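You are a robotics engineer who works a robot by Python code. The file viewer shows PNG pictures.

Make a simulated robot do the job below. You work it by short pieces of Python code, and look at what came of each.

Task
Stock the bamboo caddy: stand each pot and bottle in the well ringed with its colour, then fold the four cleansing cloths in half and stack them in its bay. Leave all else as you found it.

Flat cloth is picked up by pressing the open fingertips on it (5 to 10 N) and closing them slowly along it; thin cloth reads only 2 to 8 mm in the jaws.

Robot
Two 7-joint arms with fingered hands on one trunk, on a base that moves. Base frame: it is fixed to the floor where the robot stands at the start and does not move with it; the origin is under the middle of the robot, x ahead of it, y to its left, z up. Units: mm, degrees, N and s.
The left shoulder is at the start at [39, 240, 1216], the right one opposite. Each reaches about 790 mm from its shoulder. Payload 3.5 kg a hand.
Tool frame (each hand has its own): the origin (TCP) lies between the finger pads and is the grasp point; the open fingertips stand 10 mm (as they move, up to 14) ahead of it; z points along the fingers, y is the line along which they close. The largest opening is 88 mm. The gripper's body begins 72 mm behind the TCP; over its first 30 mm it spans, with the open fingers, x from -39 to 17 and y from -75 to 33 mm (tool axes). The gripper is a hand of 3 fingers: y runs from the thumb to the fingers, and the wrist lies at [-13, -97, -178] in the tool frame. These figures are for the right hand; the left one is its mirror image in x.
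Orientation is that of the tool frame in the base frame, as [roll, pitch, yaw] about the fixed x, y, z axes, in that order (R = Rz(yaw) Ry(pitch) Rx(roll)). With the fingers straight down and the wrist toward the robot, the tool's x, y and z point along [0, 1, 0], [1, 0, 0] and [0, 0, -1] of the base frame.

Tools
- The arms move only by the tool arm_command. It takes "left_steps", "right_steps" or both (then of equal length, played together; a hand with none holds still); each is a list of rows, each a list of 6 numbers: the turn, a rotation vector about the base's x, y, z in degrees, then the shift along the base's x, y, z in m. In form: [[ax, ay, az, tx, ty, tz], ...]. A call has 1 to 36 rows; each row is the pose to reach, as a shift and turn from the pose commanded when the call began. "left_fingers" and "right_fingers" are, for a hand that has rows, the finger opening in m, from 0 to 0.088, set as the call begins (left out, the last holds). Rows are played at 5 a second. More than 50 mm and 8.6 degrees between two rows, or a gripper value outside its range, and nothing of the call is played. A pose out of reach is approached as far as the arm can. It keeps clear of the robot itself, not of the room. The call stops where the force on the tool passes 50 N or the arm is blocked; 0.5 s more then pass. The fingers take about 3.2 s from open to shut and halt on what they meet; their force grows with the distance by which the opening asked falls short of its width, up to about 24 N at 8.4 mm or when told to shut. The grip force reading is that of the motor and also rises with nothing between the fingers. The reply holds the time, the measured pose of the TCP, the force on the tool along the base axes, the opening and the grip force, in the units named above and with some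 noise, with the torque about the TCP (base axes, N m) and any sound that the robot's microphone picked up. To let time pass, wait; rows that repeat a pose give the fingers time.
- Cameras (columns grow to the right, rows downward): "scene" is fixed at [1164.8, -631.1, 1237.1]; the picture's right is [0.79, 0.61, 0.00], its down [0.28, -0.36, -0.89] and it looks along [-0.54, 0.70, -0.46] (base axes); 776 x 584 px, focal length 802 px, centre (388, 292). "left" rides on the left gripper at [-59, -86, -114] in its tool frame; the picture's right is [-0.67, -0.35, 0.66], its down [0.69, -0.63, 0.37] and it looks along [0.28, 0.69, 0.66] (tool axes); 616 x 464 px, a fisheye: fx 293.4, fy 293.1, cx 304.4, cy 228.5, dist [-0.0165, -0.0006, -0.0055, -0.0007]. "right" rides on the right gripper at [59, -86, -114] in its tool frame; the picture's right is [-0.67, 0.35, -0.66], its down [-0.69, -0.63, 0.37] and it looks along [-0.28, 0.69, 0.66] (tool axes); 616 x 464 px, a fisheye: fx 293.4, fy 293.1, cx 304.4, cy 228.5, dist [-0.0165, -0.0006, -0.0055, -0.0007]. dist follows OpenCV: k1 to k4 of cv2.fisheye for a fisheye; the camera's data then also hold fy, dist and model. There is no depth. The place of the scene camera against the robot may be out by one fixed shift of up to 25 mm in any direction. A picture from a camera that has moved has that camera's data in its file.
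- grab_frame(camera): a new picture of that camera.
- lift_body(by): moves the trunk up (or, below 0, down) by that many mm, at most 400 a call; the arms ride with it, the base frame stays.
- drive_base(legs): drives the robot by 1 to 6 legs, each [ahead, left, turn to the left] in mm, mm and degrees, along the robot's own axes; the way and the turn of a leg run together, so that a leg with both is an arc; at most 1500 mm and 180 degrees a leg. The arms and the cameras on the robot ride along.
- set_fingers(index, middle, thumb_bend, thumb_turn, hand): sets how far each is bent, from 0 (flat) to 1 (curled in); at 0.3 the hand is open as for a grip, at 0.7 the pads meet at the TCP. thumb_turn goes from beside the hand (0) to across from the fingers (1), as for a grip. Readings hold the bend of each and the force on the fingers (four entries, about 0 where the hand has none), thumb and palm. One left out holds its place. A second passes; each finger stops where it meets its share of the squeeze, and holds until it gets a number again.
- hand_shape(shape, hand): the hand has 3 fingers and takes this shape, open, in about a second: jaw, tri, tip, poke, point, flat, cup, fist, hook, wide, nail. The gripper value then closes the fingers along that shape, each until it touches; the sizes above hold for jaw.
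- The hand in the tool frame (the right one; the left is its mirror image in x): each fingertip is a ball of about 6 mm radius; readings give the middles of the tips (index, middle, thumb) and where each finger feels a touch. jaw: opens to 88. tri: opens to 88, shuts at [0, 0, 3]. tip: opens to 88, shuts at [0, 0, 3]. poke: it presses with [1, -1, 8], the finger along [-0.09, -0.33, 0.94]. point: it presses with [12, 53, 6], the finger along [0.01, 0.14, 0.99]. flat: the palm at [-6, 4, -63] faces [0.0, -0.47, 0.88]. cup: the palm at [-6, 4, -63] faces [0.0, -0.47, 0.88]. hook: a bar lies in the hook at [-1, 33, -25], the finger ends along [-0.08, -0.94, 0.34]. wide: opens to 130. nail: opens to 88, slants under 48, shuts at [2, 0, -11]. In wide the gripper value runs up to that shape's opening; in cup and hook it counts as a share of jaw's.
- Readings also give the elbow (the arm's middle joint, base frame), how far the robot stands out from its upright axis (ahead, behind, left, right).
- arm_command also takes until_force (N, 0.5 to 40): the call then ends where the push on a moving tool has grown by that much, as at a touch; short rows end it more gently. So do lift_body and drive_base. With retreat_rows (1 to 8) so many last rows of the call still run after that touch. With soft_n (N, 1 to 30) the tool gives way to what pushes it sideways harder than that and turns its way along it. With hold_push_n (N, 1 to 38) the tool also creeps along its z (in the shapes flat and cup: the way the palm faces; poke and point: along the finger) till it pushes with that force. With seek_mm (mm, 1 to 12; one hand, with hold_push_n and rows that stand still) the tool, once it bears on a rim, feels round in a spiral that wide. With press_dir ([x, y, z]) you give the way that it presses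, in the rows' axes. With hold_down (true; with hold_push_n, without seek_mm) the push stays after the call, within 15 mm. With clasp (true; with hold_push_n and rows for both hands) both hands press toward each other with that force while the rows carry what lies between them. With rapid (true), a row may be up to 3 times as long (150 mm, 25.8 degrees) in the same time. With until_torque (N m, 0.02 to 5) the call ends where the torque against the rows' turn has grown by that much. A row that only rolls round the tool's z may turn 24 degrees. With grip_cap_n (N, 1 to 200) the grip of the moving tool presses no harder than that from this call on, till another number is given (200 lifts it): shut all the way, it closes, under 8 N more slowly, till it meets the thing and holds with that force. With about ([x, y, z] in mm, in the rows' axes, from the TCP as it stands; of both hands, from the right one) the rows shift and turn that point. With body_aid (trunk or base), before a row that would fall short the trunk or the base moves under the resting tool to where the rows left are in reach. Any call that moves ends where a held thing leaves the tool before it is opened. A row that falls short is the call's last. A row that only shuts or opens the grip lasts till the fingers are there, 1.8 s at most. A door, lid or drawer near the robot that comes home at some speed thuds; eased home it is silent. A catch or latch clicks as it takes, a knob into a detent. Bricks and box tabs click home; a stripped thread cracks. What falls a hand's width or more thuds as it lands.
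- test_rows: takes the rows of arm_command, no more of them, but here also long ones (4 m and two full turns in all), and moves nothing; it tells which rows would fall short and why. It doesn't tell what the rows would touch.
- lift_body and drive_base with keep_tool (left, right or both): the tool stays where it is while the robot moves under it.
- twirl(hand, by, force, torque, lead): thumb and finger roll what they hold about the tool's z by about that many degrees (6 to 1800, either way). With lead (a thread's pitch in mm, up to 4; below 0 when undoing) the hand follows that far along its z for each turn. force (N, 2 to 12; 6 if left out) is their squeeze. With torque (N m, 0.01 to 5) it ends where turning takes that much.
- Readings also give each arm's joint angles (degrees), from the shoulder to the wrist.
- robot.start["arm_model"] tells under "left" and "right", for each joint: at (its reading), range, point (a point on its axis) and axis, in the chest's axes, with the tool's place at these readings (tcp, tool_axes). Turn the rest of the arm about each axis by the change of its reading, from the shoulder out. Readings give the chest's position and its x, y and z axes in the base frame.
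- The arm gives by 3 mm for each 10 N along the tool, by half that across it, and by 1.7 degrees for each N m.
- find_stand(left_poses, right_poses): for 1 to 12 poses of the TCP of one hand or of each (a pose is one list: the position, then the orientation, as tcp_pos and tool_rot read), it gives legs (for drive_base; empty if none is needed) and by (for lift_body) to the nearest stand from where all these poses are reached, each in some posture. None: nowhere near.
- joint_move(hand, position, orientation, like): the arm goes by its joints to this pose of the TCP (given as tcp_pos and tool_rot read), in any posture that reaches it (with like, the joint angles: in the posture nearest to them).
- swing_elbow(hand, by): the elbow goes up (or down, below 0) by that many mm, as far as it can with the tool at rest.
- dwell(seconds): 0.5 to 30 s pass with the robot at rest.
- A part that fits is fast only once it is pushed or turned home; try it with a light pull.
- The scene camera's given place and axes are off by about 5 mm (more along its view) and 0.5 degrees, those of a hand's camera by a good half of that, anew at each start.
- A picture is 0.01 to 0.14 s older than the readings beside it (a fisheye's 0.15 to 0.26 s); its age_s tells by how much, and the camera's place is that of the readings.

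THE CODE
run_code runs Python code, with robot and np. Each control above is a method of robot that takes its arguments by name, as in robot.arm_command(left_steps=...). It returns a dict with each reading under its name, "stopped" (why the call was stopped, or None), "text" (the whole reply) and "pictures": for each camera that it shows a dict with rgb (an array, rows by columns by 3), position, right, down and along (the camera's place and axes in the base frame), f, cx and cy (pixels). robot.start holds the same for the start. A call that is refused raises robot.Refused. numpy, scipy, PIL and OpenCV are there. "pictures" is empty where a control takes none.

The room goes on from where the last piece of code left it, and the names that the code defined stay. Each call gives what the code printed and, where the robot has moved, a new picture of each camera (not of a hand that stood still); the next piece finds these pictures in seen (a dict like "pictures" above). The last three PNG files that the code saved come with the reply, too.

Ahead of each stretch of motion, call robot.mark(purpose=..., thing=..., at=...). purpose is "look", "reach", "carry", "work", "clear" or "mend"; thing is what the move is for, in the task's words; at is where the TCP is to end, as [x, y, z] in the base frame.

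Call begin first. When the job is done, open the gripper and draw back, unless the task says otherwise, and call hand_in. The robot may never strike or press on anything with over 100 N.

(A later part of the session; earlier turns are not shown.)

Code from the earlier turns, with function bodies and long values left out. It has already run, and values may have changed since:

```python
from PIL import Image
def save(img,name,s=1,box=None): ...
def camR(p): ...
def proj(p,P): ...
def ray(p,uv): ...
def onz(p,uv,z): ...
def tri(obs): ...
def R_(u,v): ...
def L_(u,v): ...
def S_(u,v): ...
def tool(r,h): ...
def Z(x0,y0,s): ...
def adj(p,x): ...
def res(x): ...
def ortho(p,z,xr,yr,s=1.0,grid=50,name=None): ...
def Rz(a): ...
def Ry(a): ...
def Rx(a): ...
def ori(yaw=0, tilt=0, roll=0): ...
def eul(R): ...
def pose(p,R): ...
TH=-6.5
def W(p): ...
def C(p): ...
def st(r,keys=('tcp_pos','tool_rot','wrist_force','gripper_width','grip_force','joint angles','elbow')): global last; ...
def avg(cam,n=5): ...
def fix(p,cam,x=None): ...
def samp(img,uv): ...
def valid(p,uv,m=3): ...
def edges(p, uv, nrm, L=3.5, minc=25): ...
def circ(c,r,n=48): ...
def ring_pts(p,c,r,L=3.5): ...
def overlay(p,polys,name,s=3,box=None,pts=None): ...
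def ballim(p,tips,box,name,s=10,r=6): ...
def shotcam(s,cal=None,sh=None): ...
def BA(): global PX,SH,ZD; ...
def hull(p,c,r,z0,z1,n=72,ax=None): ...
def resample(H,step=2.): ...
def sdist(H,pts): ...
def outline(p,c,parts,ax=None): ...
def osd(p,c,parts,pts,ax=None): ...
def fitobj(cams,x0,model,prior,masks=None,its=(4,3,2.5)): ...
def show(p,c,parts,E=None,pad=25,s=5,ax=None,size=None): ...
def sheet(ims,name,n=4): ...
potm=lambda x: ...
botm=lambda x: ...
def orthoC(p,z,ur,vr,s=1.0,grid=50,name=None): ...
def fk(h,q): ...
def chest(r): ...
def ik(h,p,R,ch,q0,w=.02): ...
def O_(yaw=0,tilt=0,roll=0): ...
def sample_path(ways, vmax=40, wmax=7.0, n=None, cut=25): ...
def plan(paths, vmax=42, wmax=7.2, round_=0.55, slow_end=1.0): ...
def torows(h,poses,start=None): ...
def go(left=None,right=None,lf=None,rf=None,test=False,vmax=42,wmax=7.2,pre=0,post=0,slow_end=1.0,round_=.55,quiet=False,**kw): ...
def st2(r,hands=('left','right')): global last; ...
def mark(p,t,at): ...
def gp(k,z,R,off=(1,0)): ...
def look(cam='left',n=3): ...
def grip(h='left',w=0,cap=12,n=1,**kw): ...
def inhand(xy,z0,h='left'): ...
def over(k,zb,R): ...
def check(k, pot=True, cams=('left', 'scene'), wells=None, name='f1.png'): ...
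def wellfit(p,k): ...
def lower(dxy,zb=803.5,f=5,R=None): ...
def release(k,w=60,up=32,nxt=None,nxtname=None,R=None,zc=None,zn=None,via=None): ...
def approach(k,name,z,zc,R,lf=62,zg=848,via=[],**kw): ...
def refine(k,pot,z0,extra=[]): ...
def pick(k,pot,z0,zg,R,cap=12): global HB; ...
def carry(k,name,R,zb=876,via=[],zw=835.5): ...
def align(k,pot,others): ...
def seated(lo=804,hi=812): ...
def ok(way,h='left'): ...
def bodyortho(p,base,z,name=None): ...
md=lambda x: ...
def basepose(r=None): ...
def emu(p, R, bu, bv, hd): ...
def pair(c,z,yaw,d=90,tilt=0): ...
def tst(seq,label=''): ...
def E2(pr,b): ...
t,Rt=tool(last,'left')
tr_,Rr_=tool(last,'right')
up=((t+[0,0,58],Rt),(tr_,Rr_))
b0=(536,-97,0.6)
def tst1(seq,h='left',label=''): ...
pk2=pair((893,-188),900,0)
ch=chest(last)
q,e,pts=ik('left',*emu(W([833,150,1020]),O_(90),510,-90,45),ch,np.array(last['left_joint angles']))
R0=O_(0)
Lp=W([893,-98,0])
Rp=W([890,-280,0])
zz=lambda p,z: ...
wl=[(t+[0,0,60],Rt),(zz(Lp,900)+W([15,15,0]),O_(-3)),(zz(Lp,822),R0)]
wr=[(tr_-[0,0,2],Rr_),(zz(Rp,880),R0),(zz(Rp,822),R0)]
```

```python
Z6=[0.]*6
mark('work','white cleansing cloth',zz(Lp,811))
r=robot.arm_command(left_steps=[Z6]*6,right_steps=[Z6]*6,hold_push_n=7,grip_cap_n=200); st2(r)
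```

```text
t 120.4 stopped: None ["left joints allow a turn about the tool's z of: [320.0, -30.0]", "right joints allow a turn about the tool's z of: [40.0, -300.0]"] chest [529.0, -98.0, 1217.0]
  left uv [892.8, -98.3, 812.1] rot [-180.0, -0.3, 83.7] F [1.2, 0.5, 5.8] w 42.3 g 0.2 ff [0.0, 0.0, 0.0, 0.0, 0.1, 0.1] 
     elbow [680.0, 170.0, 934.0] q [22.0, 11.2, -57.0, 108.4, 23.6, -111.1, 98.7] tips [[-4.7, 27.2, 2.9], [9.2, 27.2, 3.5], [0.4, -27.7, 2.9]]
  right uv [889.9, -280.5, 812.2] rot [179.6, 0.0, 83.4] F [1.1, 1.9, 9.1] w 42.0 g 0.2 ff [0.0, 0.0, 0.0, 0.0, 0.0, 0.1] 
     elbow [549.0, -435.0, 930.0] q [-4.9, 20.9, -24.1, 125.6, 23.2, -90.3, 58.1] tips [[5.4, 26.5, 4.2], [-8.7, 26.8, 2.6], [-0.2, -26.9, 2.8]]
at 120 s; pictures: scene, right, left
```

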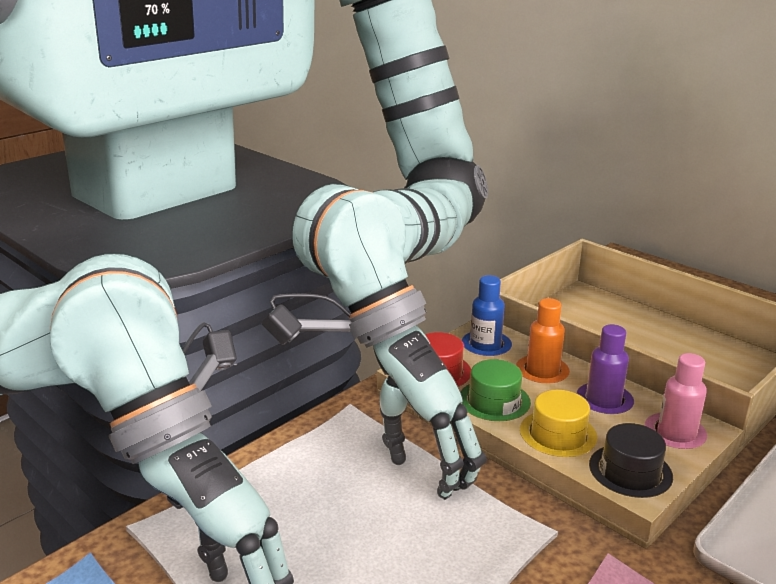

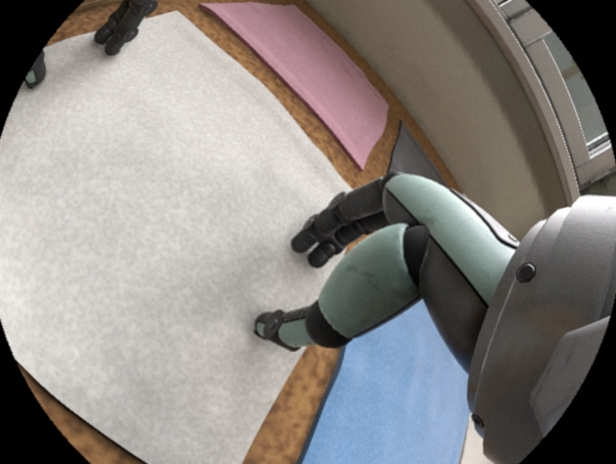

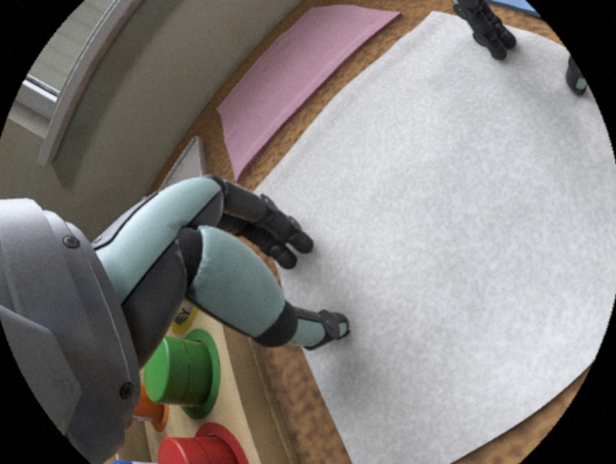

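```python
r=robot.arm_command(left_steps=[Z6]*10,right_steps=[Z6]*10,hold_push_n=7,left_fingers=0,right_fingers=0); st2(r)
```

```text
t 124.7 stopped: None ["left joints allow a turn about the tool's z of: [320.0, -30.0]", "right joints allow a turn about the tool's z of: [40.0, -300.0]"] chest [528.0, -98.0, 1217.0]
  left uv [892.3, -99.4, 812.1] rot [-180.0, -0.1, 83.6] F [-0.9, -0.9, 6.8] w 1.5 g 24.0 ff [0.0, 0.0, 0.0, 0.1, 0.0, 0.0] 
     elbow [680.0, 170.0, 934.0] q [22.0, 11.1, -56.8, 108.4, 23.6, -110.9, 98.5] tips [[-4.8, 5.3, 2.6], [8.6, 5.2, 1.4], [0.3, -8.5, 2.6]]
  right uv [888.9, -280.3, 813.5] rot [179.8, 0.0, 83.4] F [0.1, 1.6, 7.0] w 0.0 g 24.3 ff [0.0, 0.0, 0.1, 0.0, 0.1, 0.0] 
     elbow [550.0, -434.0, 929.0] q [-4.9, 20.7, -23.9, 125.9, 23.6, -90.9, 58.1] tips [[5.9, 1.2, 3.0], [-11.1, 1.1, 3.0], [1.3, -11.9, 4.0]]
at 125 s; pictures: scene, right, left
```

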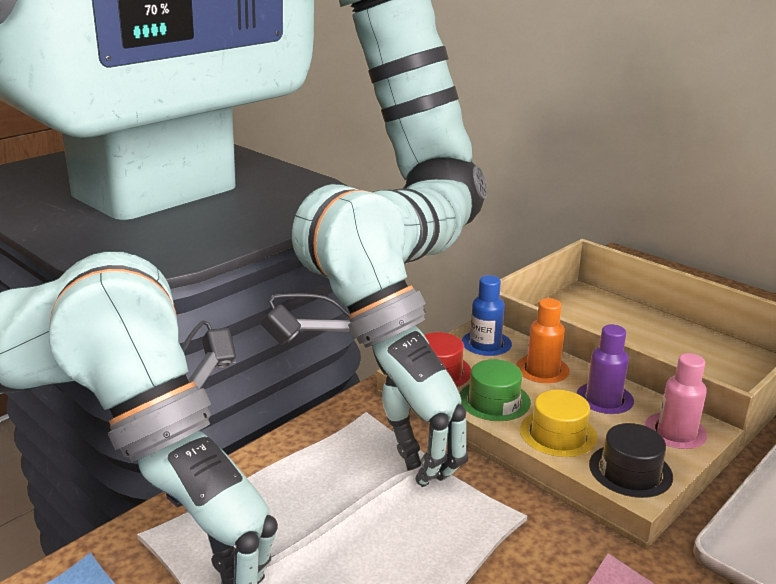

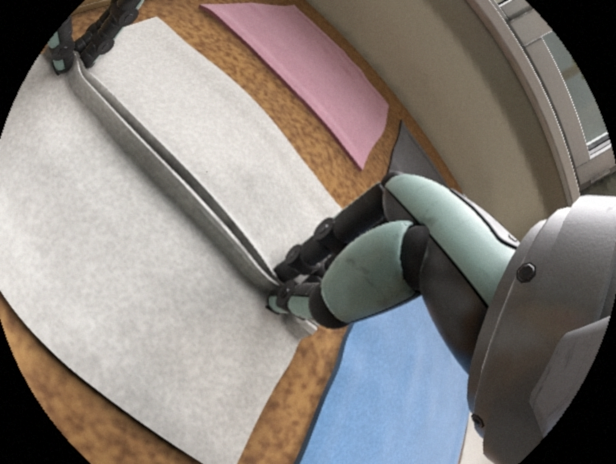

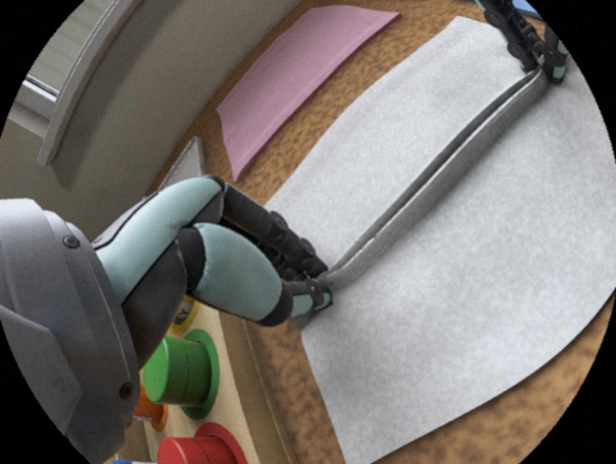

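```python
ps=look('scene'); pl=look('left'); pr=look('right')
def crop(p,box,s): 
    im=Image.fromarray(p['rgb']).crop(box); return np.array(im.resize((int(im.width*s),int(im.height*s)),Image.LANCZOS))
save(np.hstack([crop(pl,(260,210,400,350),5),crop(pr,(210,210,350,350),5)]),'h1.png')
save(crop(ps,(120,390,560,584),3),'h2.png')
save(np.hstack([orthoC(p,805,(740,1040),(-340,-40),2) for p in (ps,pl,pr)]),'h3.png')
```

```text
at 125 s; pictures: h1.png, h2.png, h3.png
```

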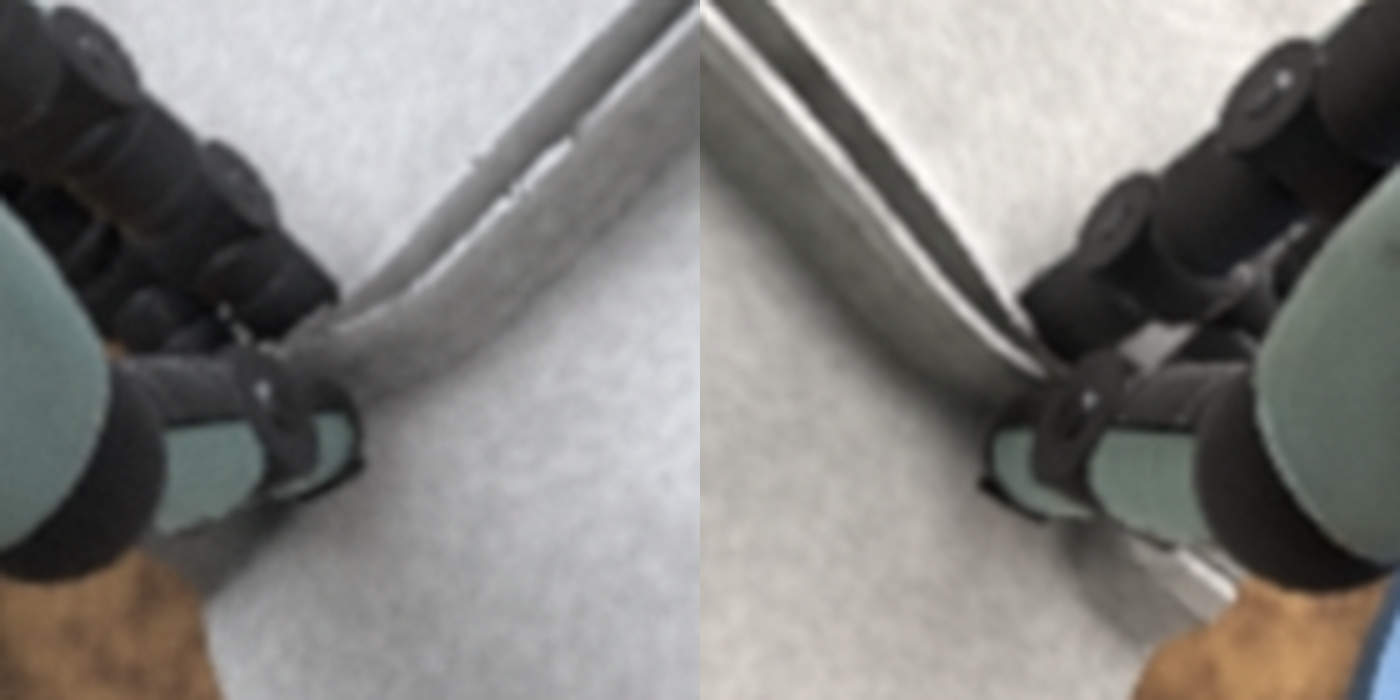

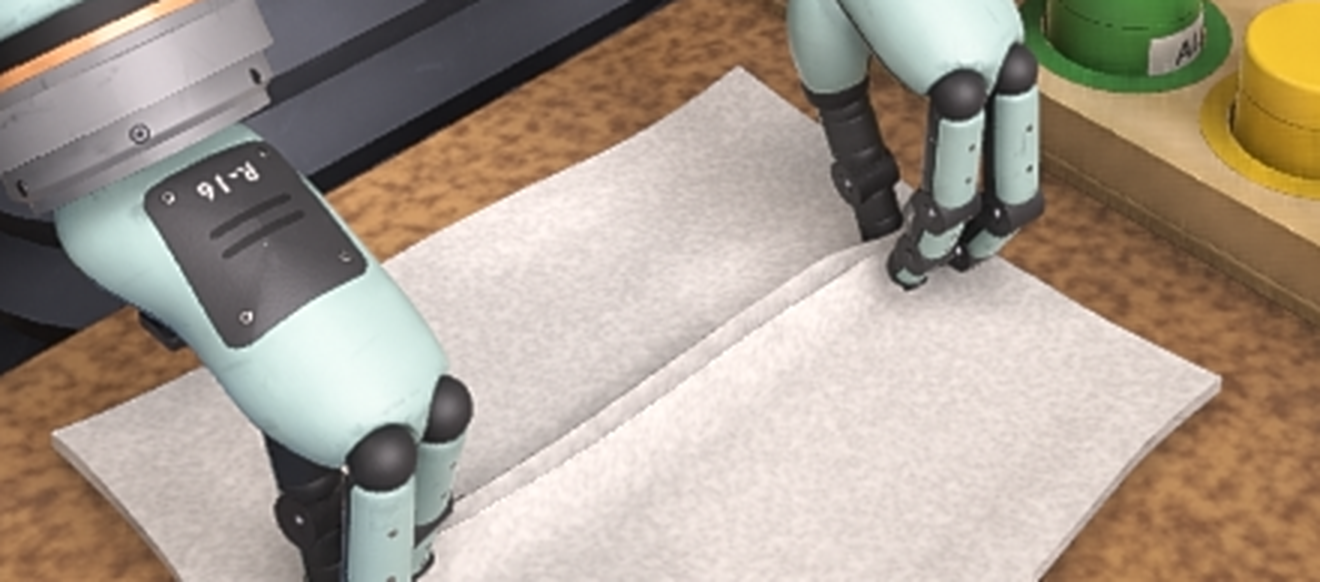

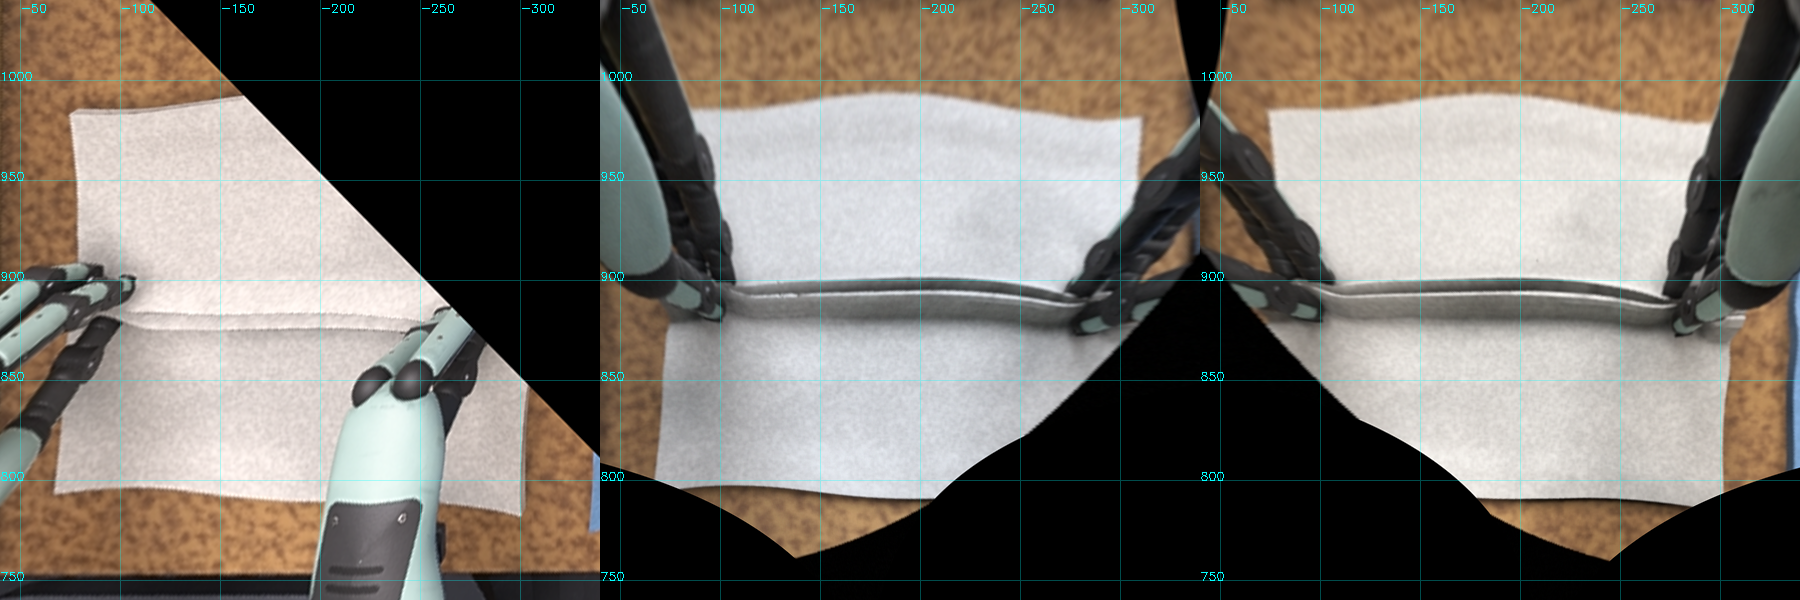

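```python
tl_,Rl_=tool(last,'left'); tr_,Rr_=tool(last,'right')
D=np.linalg.norm(tl_-tr_)/2; print(D)
mark('work','white cleansing cloth',tl_+[0,0,120])
wl=[(tl_+[0,0,60],Rl_),(tl_+W([12,0,118]),Rl_)]; wr=[(tr_+[0,0,60],Rr_),(tr_+W([12,0,117]),Rr_)]
go(left=wl,right=wr,test=True,vmax=22)
r=go(left=wl,right=wr,vmax=22)
```

```text
90.43905406404912
7 rows: every row is in reach
left fingertips at the last pose, as now bent (base frame): [[892.0, -206.0, 924.0], [894.0, -193.0, 925.0], [879.0, -199.0, 925.0]]
right fingertips at the last pose, as now bent (base frame): [[866.0, -374.0, 926.0], [864.0, -391.0, 926.0], [852.0, -378.0, 926.0]]
t 127.2 stopped: None ["left joints allow a turn about the tool's z of: [330.0, 0.0]", "right joints allow a turn about the tool's z of: [40.0, -320.0]"] chest [530.0, -98.0, 1216.0]
  left uv [904.7, -98.5, 926.6] rot [-179.6, -0.1, 83.5] F [-1.7, -1.3, -1.7] w 1.2 g 23.7 ff [0.0, 0.0, 0.1, 0.0, 0.0, 0.0] 
     elbow [678.0, 104.0, 934.0] q [21.9, -2.2, -42.6, 120.0, 34.4, -137.8, 93.0] tips [[-4.8, 5.3, 2.6], [8.6, 5.2, 1.4], [0.3, -8.5, 2.6]]
  right uv [902.0, -280.7, 928.7] rot [179.8, 0.0, 83.4] F [2.6, 3.3, -1.8] w 0.0 g 23.9 ff [0.0, 0.1, 0.0, 0.1, 0.1, 0.1] 
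     elbow [610.0, -391.0, 919.0] q [5.8, 11.9, -14.4, 139.4, 45.6, -128.4, 66.2] tips [[6.1, 2.3, 3.8], [-11.1, 1.1, 3.0], [1.0, -11.3, 3.6]]
at 128 s; pictures: scene, right, left
```

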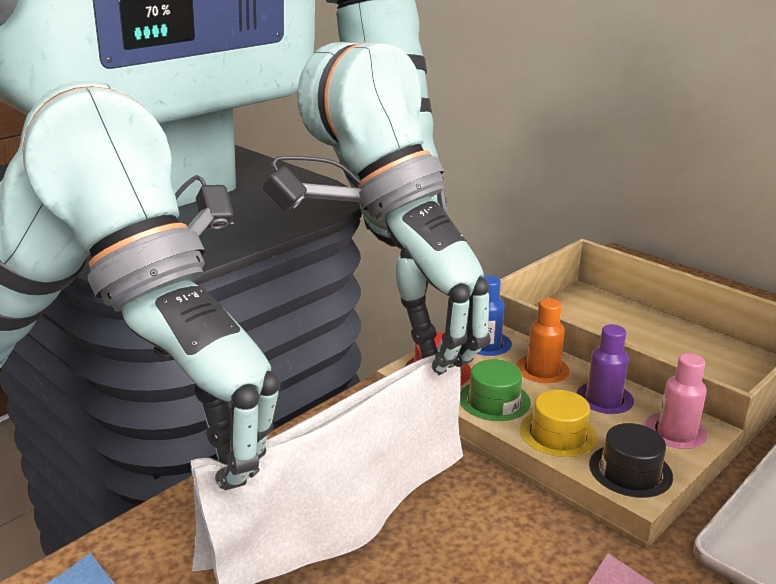

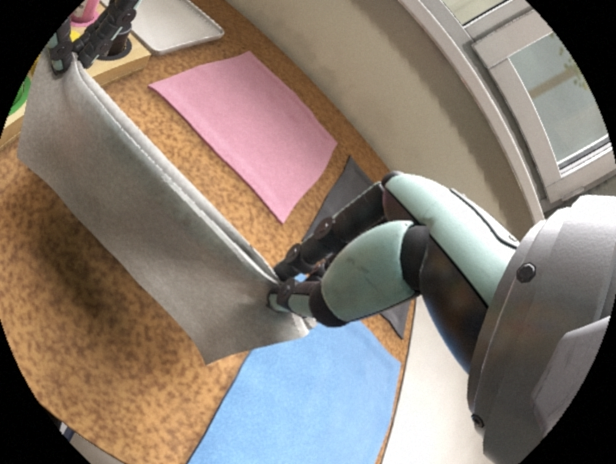

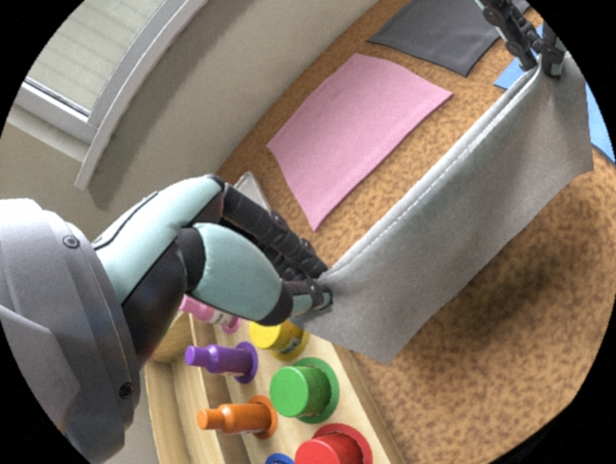

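```python
ps=look('scene'); pl=look('left'); pr=look('right')
print('hem near-right',*[np.round(C(v),1) if i==0 else v for i,v in enumerate(tri([(pl,(593,169)),(pr,(205,363)),(ps,(193,570))]))])
print('hem near-left',*[np.round(C(v),1) if i==0 else v for i,v in enumerate(tri([(pl,(388,362)),(pr,(18,157))]))])
def pairw(c,z,yaw,yl=0,yr=0,d=None,tl=0,tr=0):
    d=D if d is None else d
    side=Rz(yaw)@np.array([0,d,0.]); c=np.array([c[0],c[1],z],float)
    return (W(c+side),O_(yaw+yl,tl)),(W(c-side),O_(yaw+yr,tr))
def mid(r=None):
    r=r or last; a=C(r['left_tcp_pos']); b=C(r['right_tcp_pos']); d=a-b; return (a+b)/2,np.degrees(np.arctan2(-d[0],d[1]))
print(mid())
def lerp_pairs(A,B,n):
    # A,B: (cu,cv,z,yaw,yl,yr)
    A=np.array(A,float);B=np.array(B,float); out=[]
    for i in range(1,n+1):
        x=A+(B-A)*i/n; out.append(pairw(x[:2],x[2],x[3],x[4],x[5]))
    return out
def bodypair(c,bb):
    b,h=basepose(); M=Rz(h-(bb[2]+TH)); return C(b+M@(W([c[0],c[1],0])-W([bb[0],bb[1],0])))[:2],h-TH-bb[2]
m,y=mid()
for bb in [(510,-90,45),(508,-90,50),(508,-95,55)]:
  for yl in (-15,-22,-30):
    c,dy=bodypair((923,165),bb)
    seq=lerp_pairs((*m,y,0,0),(*c,1022,90+dy,yl,0),4)
    seq+=[E2(pairw((923,v),z,90,a,0),bb) for v,z,a in [(165,960,yl),(165,905,yl),(185,880,yl),(220,845,yl*.7),(252,818,yl*.5)]]
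    tst(seq,f'{bb} {yl}')
```

```text
hem near-right [ 862.3 -299.5  825.9] [1.1, 1.4, 0.5]
hem near-left [869.9 -74.7 828.8] [0.1, 0.1]
(array([ 903.32113825, -189.60998443,  927.65      ]), np.float64(-0.8473489134081843))
(510, -90, 45) -15 every row is in reach
(510, -90, 45) -22 every row is in reach
(510, -90, 45) -30 every row is in reach
(508, -90, 50) -15 every row is in reach
(508, -90, 50) -22 every row is in reach
(508, -90, 50) -30 every row is in reach
(508, -95, 55) -15 every row is in reach
(508, -95, 55) -22 every row is in reach
(508, -95, 55) -30 every row is in reach
at 129 s; pictures: scene
```

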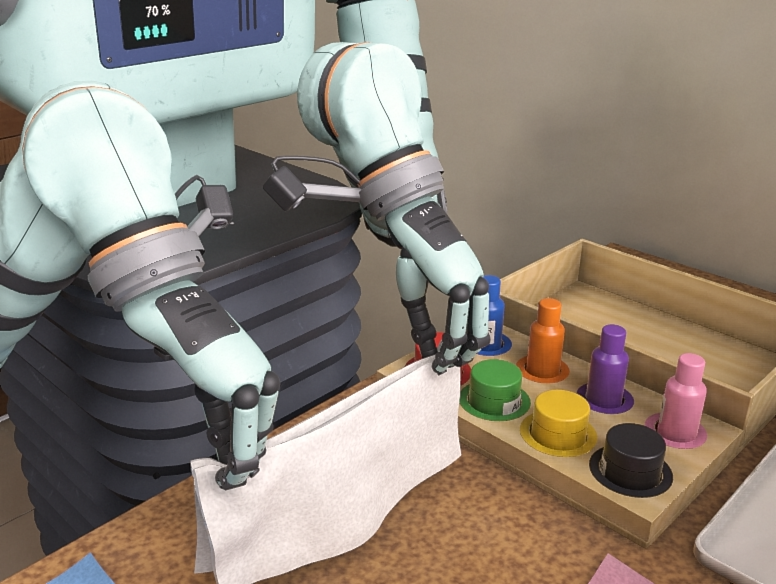

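```python
print('far hem',np.round(C(onz(ps,[(463,457),(365,537)],827))))
def leg_to(bu,bv,hd):
    b,h=basepose(); th=hd+TH-h; ch_=(W([bu,bv,0])-b)@Rz(h); v=Rz(-th/2)@ch_/np.sinc(np.radians(th)/2/np.pi)
    return [round(float(v[0]),1),round(float(v[1]),1),round(float(th),1)]
def gopair(seq,**kw): return go(left=[s[0] for s in seq],right=[s[1] for s in seq],**kw)
def where():
    b,h=basepose(); m,y=mid(); print('base',np.round(C(b)[:2],1),round(h-TH,1),'mid',np.round(m,1),round(y,1))
BB=(510,-90,46)
m,y=mid(); c,dy=bodypair((923,165),BB)
seq=lerp_pairs((*m,y,0,0),(*c,1020,90+dy,-16,0),4)
mark('carry','white cleansing cloth',W([833,250,820]))
gopair(seq,vmax=35,wmax=6)
assert last['stopped'] is None and 'out of reach' not in last['text']
leg=leg_to(*BB); print(leg)
r=robot.drive_base(legs=[leg]); st2(r); where()
```

```text
far hem [[ 918.  -76.  827.]
 [ 925. -196.  827.]]
t 133.5 stopped: None ["left joints allow a turn about the tool's z of: [90.0, -10.0]", "right joints allow a turn about the tool's z of: [60.0, -90.0]"] chest [532.0, -99.0, 1217.0]
  left uv [944.0, -148.5, 1020.0] rot [180.0, 0.1, 112.1] F [-0.4, -0.5, -2.2] w 0.0 g 23.8 ff [0.0, 0.0, 0.1, 0.0, 0.1, 0.0] 
     elbow [843.0, 46.0, 1375.0] q [126.0, 14.3, -108.4, 102.0, 112.8, -88.8, 165.0] tips [[-6.5, 4.5, 3.4], [5.2, 4.6, 3.0], [2.5, -9.0, 2.8]]
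  right uv [1070.6, -276.2, 1019.4] rot [-179.8, -0.1, 128.3] F [-0.4, 2.0, -1.0] w 0.0 g 24.3 ff [0.0, 0.0, 0.0, 0.0, 0.1, 0.0] 
     elbow [795.0, -414.0, 1017.0] q [42.6, 21.0, 0.5, 99.1, 87.2, -124.7, 25.8] tips [[5.4, 2.5, 3.7], [-10.5, -0.3, 1.7], [2.5, -11.1, 2.5]]
[-21.7, 17.3, 45.4]
t 141.5 stopped: stopped in leg 1: the robot was blocked (trunk on something outside, right, 0.71 m up); the commanded pose is now the measured one ['the trunk leant on something, up to 45 N', 'hardest press of base, trunk or arm so far: 42 N', 'stops so far: 1', 'stopped in leg 1: the robot was blocked (trunk on something outside, right, 0.71 m up); the commanded pose is now the measured one'] chest [517.0, -94.0, 1217.0]
  left uv [898.5, 70.2, 1019.5] rot [180.0, 0.1, 142.3] F [0.8, -1.0, -1.8] w 0.0 g 24.0 ff [0.1, 0.0, 0.0, 0.0, 0.0, 0.1] 
     elbow [713.0, 187.0, 1375.0] q [125.9, 14.4, -108.5, 101.9, 112.7, -88.7, 165.0] tips [[-6.3, 3.6, 2.2], [6.4, 5.5, 3.7], [3.2, -8.9, 2.5]]
  right uv [1071.9, 23.2, 1019.3] rot [-179.8, -0.2, 158.4] F [-0.2, 3.0, 1.2] w 0.0 g 23.9 ff [0.0, 0.0, 0.0, 0.0, 0.0, 0.0] 
     elbow [902.0, -234.0, 1018.0] q [42.7, 21.0, 0.4, 99.0, 87.1, -124.7, 25.8] tips [[5.4, 2.5, 3.7], [-10.1, -2.5, 1.3], [5.8, -9.9, 3.7]]
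base [523.2 -93.3] 30.6 mid [ 985.2   46.7 1019.4] 74.8
at 142 s; hardest press of base, trunk or arm so far: 42 N; pictures: scene, right, left
```

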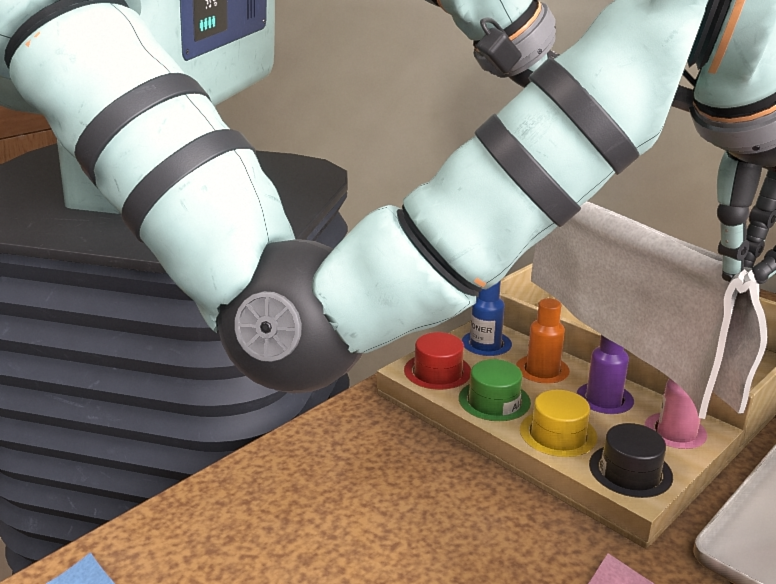

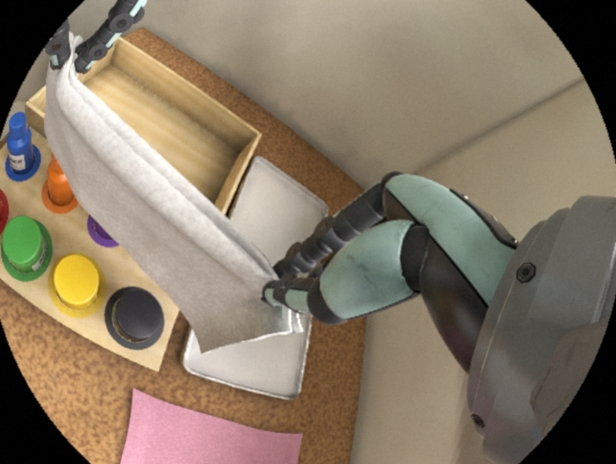

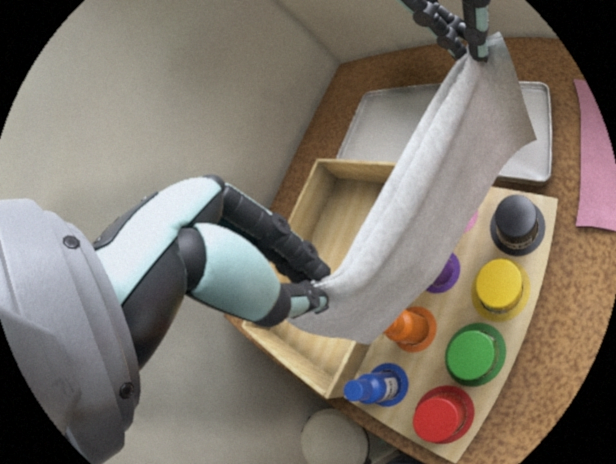

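```python
print(last['stands out'])
ps=look('scene'); pl=look('left'); pr=look('right')
save(np.hstack([orthoC(pl,0,(300,900),(-100,500),1.2),orthoC(pl,711,(600,1200),(-300,300),1.2)]),'h3.png')
def pw(v,z,yl=-16,yr=0,tl=0,tr=0,u=923): return pairw((u,v),z,90,yl,yr,None,tl,tr)
for bb in [(488,-155,46),(488,-165,50),(488,-135,40),(480,-170,46)]:
  for yr,tr in [(0,0),(-15,6),(-15,12),(-20,12),(-15,18)]:
    seq=[E2(pw(v,z,-16,yr,0,tr*k),bb) for v,z,k in [(170,1015,0),(168,945,0),(140,905,0),(175,885,.4),(215,852,.8),(255,828,1)]]
    L=[s[0] for s in seq]; Rr=[s[1] for s in seq]
    tx=robot.test_rows(left_steps=torows('left',L),right_steps=torows('right',Rr))['text']
    print(bb,yr,tr,'|'.join(l[:120] for l in tx.split('\n') if 'fingertips' not in l))
```

```text
[570.0, 260.0, 300.0, 380.0]
(488, -155, 46) 0 0 right hand would fall short: row 6 (row 6: the arm is stretched; short by 5.0 mm and 0.0 degrees; the last pose is in re
(488, -155, 46) -15 6 every row is in reach
(488, -155, 46) -15 12 every row is in reach
(488, -155, 46) -20 12 every row is in reach
(488, -155, 46) -15 18 every row is in reach
(488, -165, 50) 0 0 every row is in reach
(488, -165, 50) -15 6 every row is in reach
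(488, -165, 50) -15 12 every row is in reach
(488, -165, 50) -20 12 every row is in reach
(488, -165, 50) -15 18 every row is in reach
(488, -135, 40) 0 0 right hand would fall short: row 6 (row 6: the arm is stretched; short by 15.0 mm and 0.0 degrees; the last pose is in r
(488, -135, 40) -15 6 every row is in reach
(488, -135, 40) -15 12 every row is in reach
(488, -135, 40) -20 12 every row is in reach
(488, -135, 40) -15 18 every row is in reach
(480, -170, 46) 0 0 right hand would fall short: row 6 (row 6: the arm is stretched; short by 23.0 mm and 0.0 degrees; the last pose is in r
(480, -170, 46) -15 6 every row is in reach
(480, -170, 46) -15 12 every row is in reach
(480, -170, 46) -20 12 every row is in reach
(480, -170, 46) -15 18 every row is in reach
at 143 s; hardest press of base, trunk or arm so far: 42 N; pictures: scene, h3.png
```

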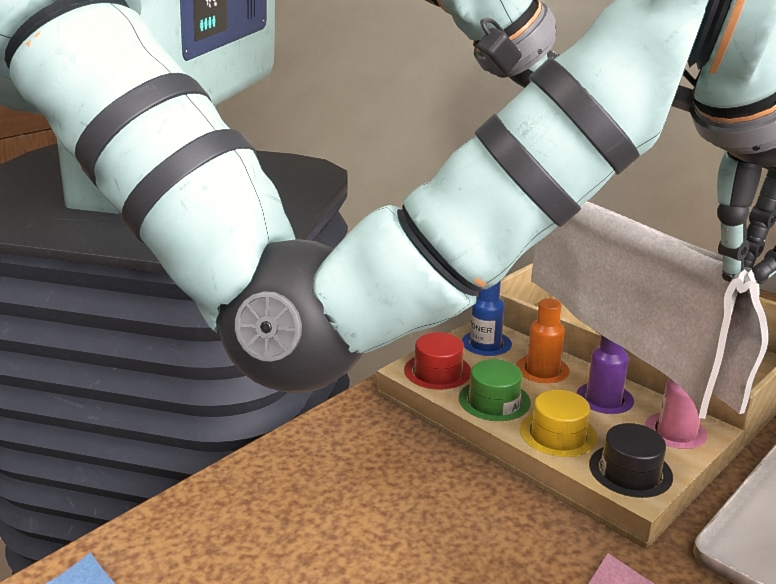

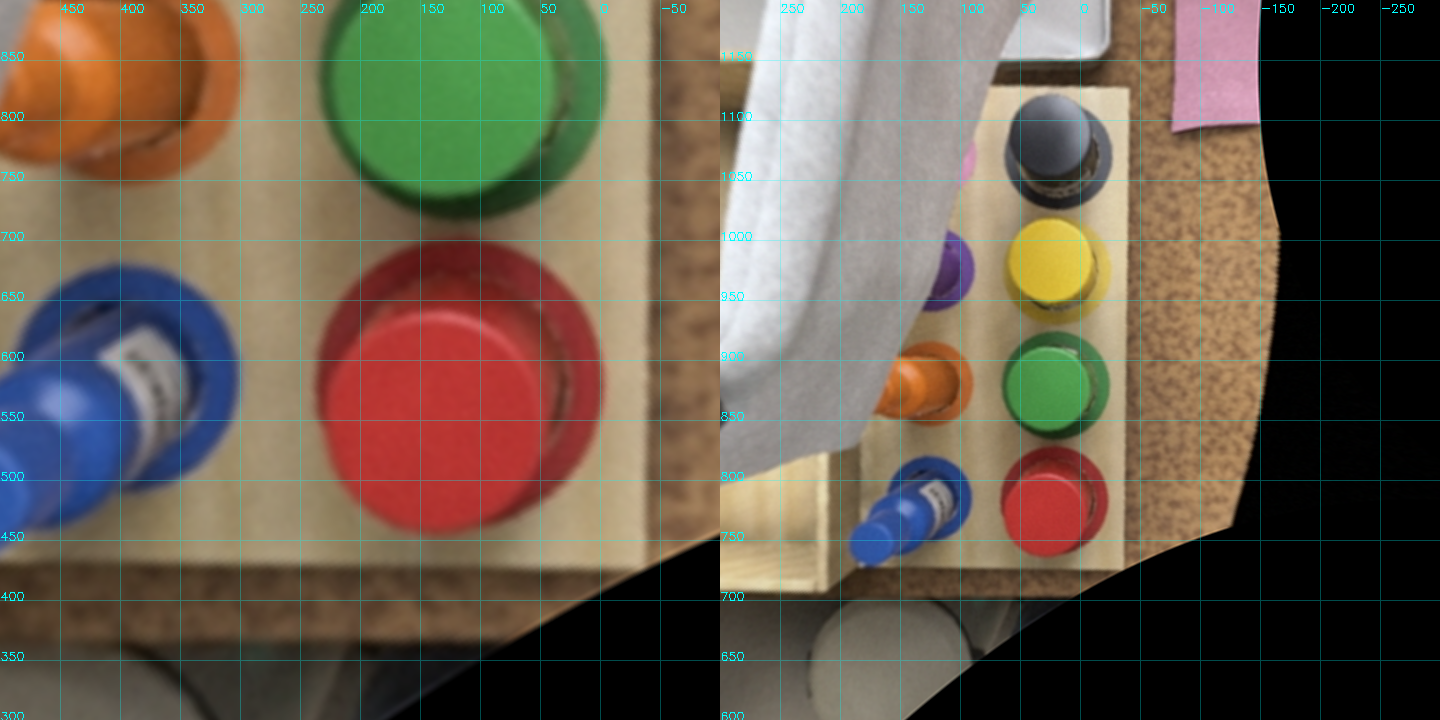

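```python
BB=(478,-170,46)
mark('mend','white cleansing cloth',W([800,85,1020]))
leg=leg_to(*BB); print(leg)
r=robot.drive_base(legs=[leg]); st2(r); where()
```

```text
[-83.3, -32.3, 15.4]
t 144.5 stopped: None ['hardest press of base, trunk or arm so far: 42 N', 'stops so far: 1'] chest [472.0, -173.0, 1217.0]
  left uv [796.7, 86.9, 1019.7] rot [-180.0, 0.1, 157.6] F [2.9, -0.1, -0.8] w 0.0 g 23.6 ff [0.1, 0.0, 0.0, 0.0, 0.1, 0.0] 
     elbow [588.0, 151.0, 1375.0] q [125.9, 14.3, -108.5, 101.9, 112.7, -88.7, 164.9] tips [[-6.3, 3.6, 2.2], [6.4, 5.5, 3.7], [3.9, -9.1, 1.9]]
  right uv [976.2, 87.6, 1019.3] rot [-179.8, -0.2, 173.7] F [-1.8, 1.1, 1.4] w 0.0 g 24.1 ff [0.0, 0.0, 0.0, 0.0, 0.1, 0.1] 
     elbow [881.0, -205.0, 1018.0] q [42.7, 20.9, 0.5, 98.9, 87.0, -124.6, 25.7] tips [[5.9, 4.3, 4.1], [-10.2, -2.1, 1.1], [6.3, -10.0, 2.9]]
base [ 472.2 -169. ] 45.5 mid [ 886.4   87.3 1019.5] 90.2
at 145 s; hardest press of base, trunk or arm so far: 42 N; pictures: scene, right, left
```

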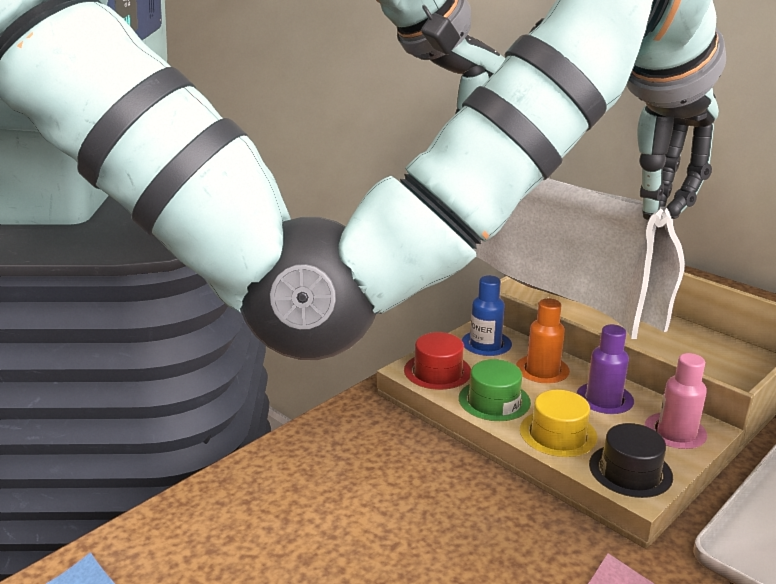

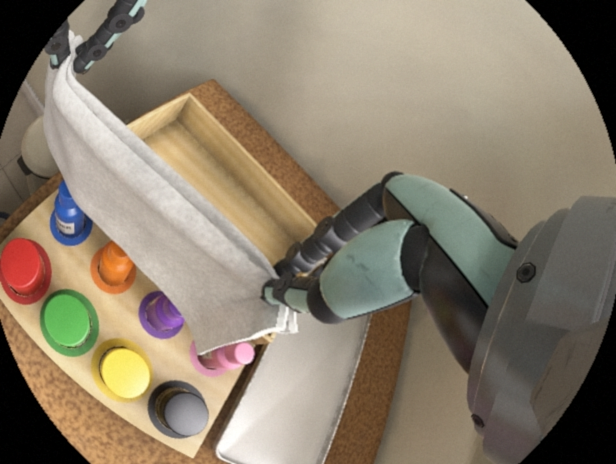

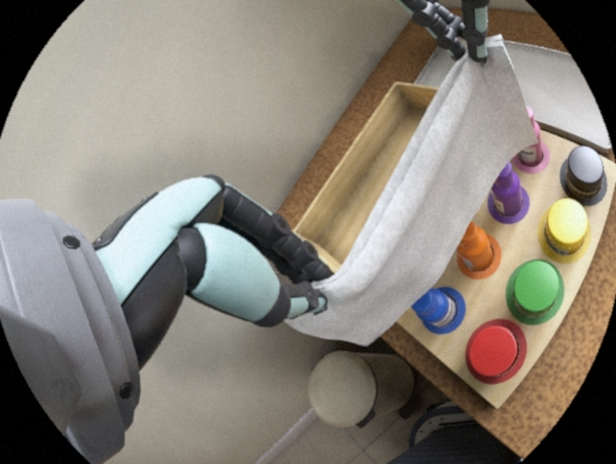

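```python
ps=look('scene',2); pl=look('left',2); pr=look('right',2)
X,e=tri([(ps,(635,338)),(pl,(534,146)),(pr,(196,355))]); print('thumb-side right corner',np.round(C(X),1),e)
X,e=tri([(pl,(366,345)),(pr,(49,147))]); print('thumb-side left corner',np.round(C(X),1),e)
def onu(p,uv,u):
    o=C(p['position']); d=C(ray(p,uv)); return o+d*((u-o[0])/d[:,0])[:,None]
print(np.round(onu(ps,[(635,338),(667,331),(681,262),(648,240),(662,212)],1003),1))
LAY=[(172,1008,0),(170,948,0),(143,908,0),(175,886,.4),(215,853,.8),(256,829,1)]
def layseq(dz=0,u=923,dv=0): return [pw(v+dv,z+(dz if i>1 else 0),-16,-15*min(1,.4+k),0,8*k,u) for i,(v,z,k) in enumerate(LAY)]
gopair(layseq(),test=True,vmax=25);
```

```text
thumb-side right corner [985.6  52.4 912.6] [4.0, 2.7, 3.1]
thumb-side left corner [748.7 103.9 873. ] [4.7, 4.7]
[[1003.    22.3  934.4]
 [1003.    80.   916.9]
 [1003.    82.3  979.5]
 [1003.    17.1 1018.8]
 [1003.    32.4 1036.2]]
15 rows: every row is in reach
left fingertips at the last pose, as now bent (base frame): [[862.0, 161.0, 826.0], [852.0, 168.0, 826.0], [848.0, 154.0, 827.0]]
right fingertips at the last pose, as now bent (base frame): [[1031.0, 146.0, 826.0], [1044.0, 133.0, 828.0], [1027.0, 133.0, 825.0]]
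at 146 s; hardest press of base, trunk or arm so far: 42 N; pictures: scene
```

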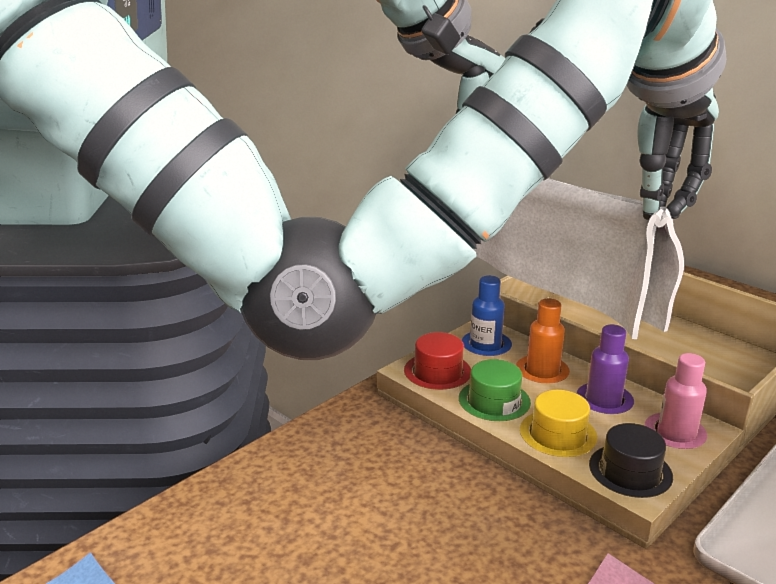

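```python
mark('carry','white cleansing cloth',W([833,256,829]))
seq=layseq()
gopair([pw(150,1018,-16,-4)]+seq[:3],vmax=30)
where()
```

```text
t 147.8 stopped: None ["left joints allow a turn about the tool's z of: [180.0, -30.0]", "right joints allow a turn about the tool's z of: [40.0, -60.0]", 'hardest press of base, trunk or arm so far: 42 N', 'stops so far: 1'] chest [472.0, -172.0, 1218.0]
  left uv [833.2, 143.2, 908.1] rot [-180.0, 0.1, 157.6] F [0.5, -1.6, -0.9] w 0.0 g 24.3 ff [0.0, 0.1, 0.1, 0.0, 0.1, 0.1] 
     elbow [608.0, 174.0, 1273.0] q [107.9, 8.6, -115.3, 84.7, 96.9, -82.5, 158.1] tips [[-6.3, 3.6, 2.2], [6.4, 6.5, 4.0], [3.9, -9.1, 1.9]]
  right uv [1012.5, 143.6, 907.2] rot [179.8, 0.0, 167.6] F [-2.0, 0.8, -0.7] w 0.0 g 23.7 ff [0.0, 0.0, 0.0, 0.0, 0.1, 0.1] 
     elbow [856.0, -184.0, 1006.0] q [42.2, 14.9, -2.5, 75.9, 61.9, -93.2, 2.8] tips [[5.9, 4.3, 4.1], [-10.2, -2.1, 1.1], [6.3, -10.0, 2.9]]
base [ 472.3 -168.9] 45.5 mid [922.9 143.4 907.6] 90.1
at 148 s; hardest press of base, trunk or arm so far: 42 N; pictures: scene, right, left
```

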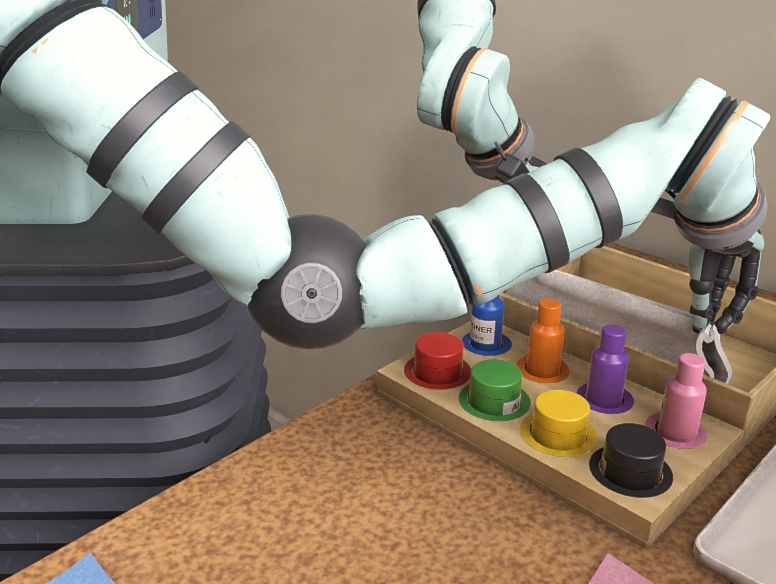

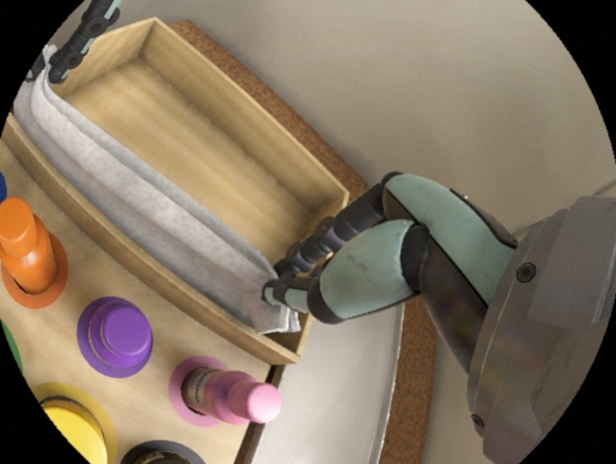

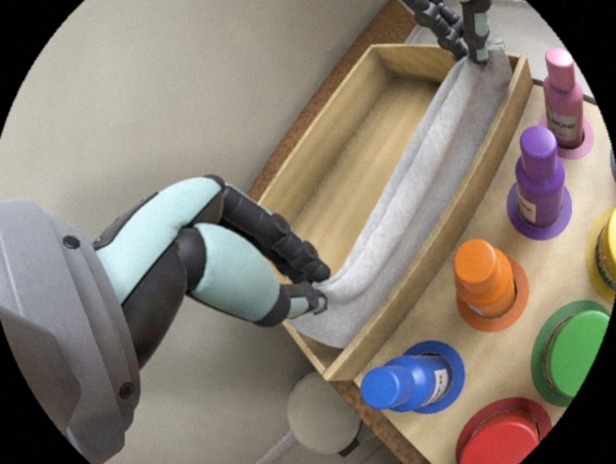

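```python
def arcseq(dz=0,vend=256,u=923):
    return [pw(v,z+dz,yl,yr,0,tr,u) for v,z,yl,yr,tr in [(175,887,-13,-6,3),(215,854,-8,-7,7),(vend,829,-4,-8,10)]]
seq=arcseq(); gopair(seq,test=True,vmax=20)
mark('work','white cleansing cloth',W([833,256,829]))
gopair(seq,vmax=20); where()
```

```text
9 rows: every row is in reach
left fingertips at the last pose, as now bent (base frame): [[861.0, 162.0, 826.0], [850.0, 167.0, 825.0], [849.0, 152.0, 827.0]]
right fingertips at the last pose, as now bent (base frame): [[1032.0, 145.0, 827.0], [1045.0, 134.0, 829.0], [1029.0, 131.0, 825.0]]
t 150.1 stopped: None ["left joints allow a turn about the tool's z of: [140.0, -30.0]", "right joints allow a turn about the tool's z of: [0.0, 0.0]", 'hardest press of base, trunk or arm so far: 42 N', 'stops so far: 1'] chest [471.0, -172.0, 1218.0]
  left uv [831.8, 255.3, 829.8] rot [-180.0, -0.1, 169.5] F [3.2, -2.5, 0.1] w 0.0 g 23.8 ff [0.0, 0.0, 0.0, 0.0, 0.1, 0.1] 
     elbow [588.0, 205.0, 1186.0] q [90.6, 10.3, -115.7, 62.0, 90.6, -79.3, 148.5] tips [[-6.8, 1.5, 3.1], [6.4, 6.5, 4.0], [5.0, -10.0, 1.6]]
  right uv [1014.0, 257.1, 829.6] rot [170.4, -0.1, 165.4] F [-4.3, -0.3, 1.0] w 0.0 g 23.4 ff [0.0, 0.0, 0.0, 0.0, 0.0, 0.0] 
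     elbow [848.0, -94.0, 1078.0] q [61.5, 6.8, -6.6, 23.5, 59.0, -44.6, -31.2] tips [[5.9, 4.3, 4.1], [-10.2, -2.1, 1.1], [6.3, -10.0, 2.9]]
base [ 472.3 -169. ] 45.5 mid [922.9 256.2 829.7] 90.6
at 150 s; hardest press of base, trunk or arm so far: 42 N; pictures: scene, right, left
```

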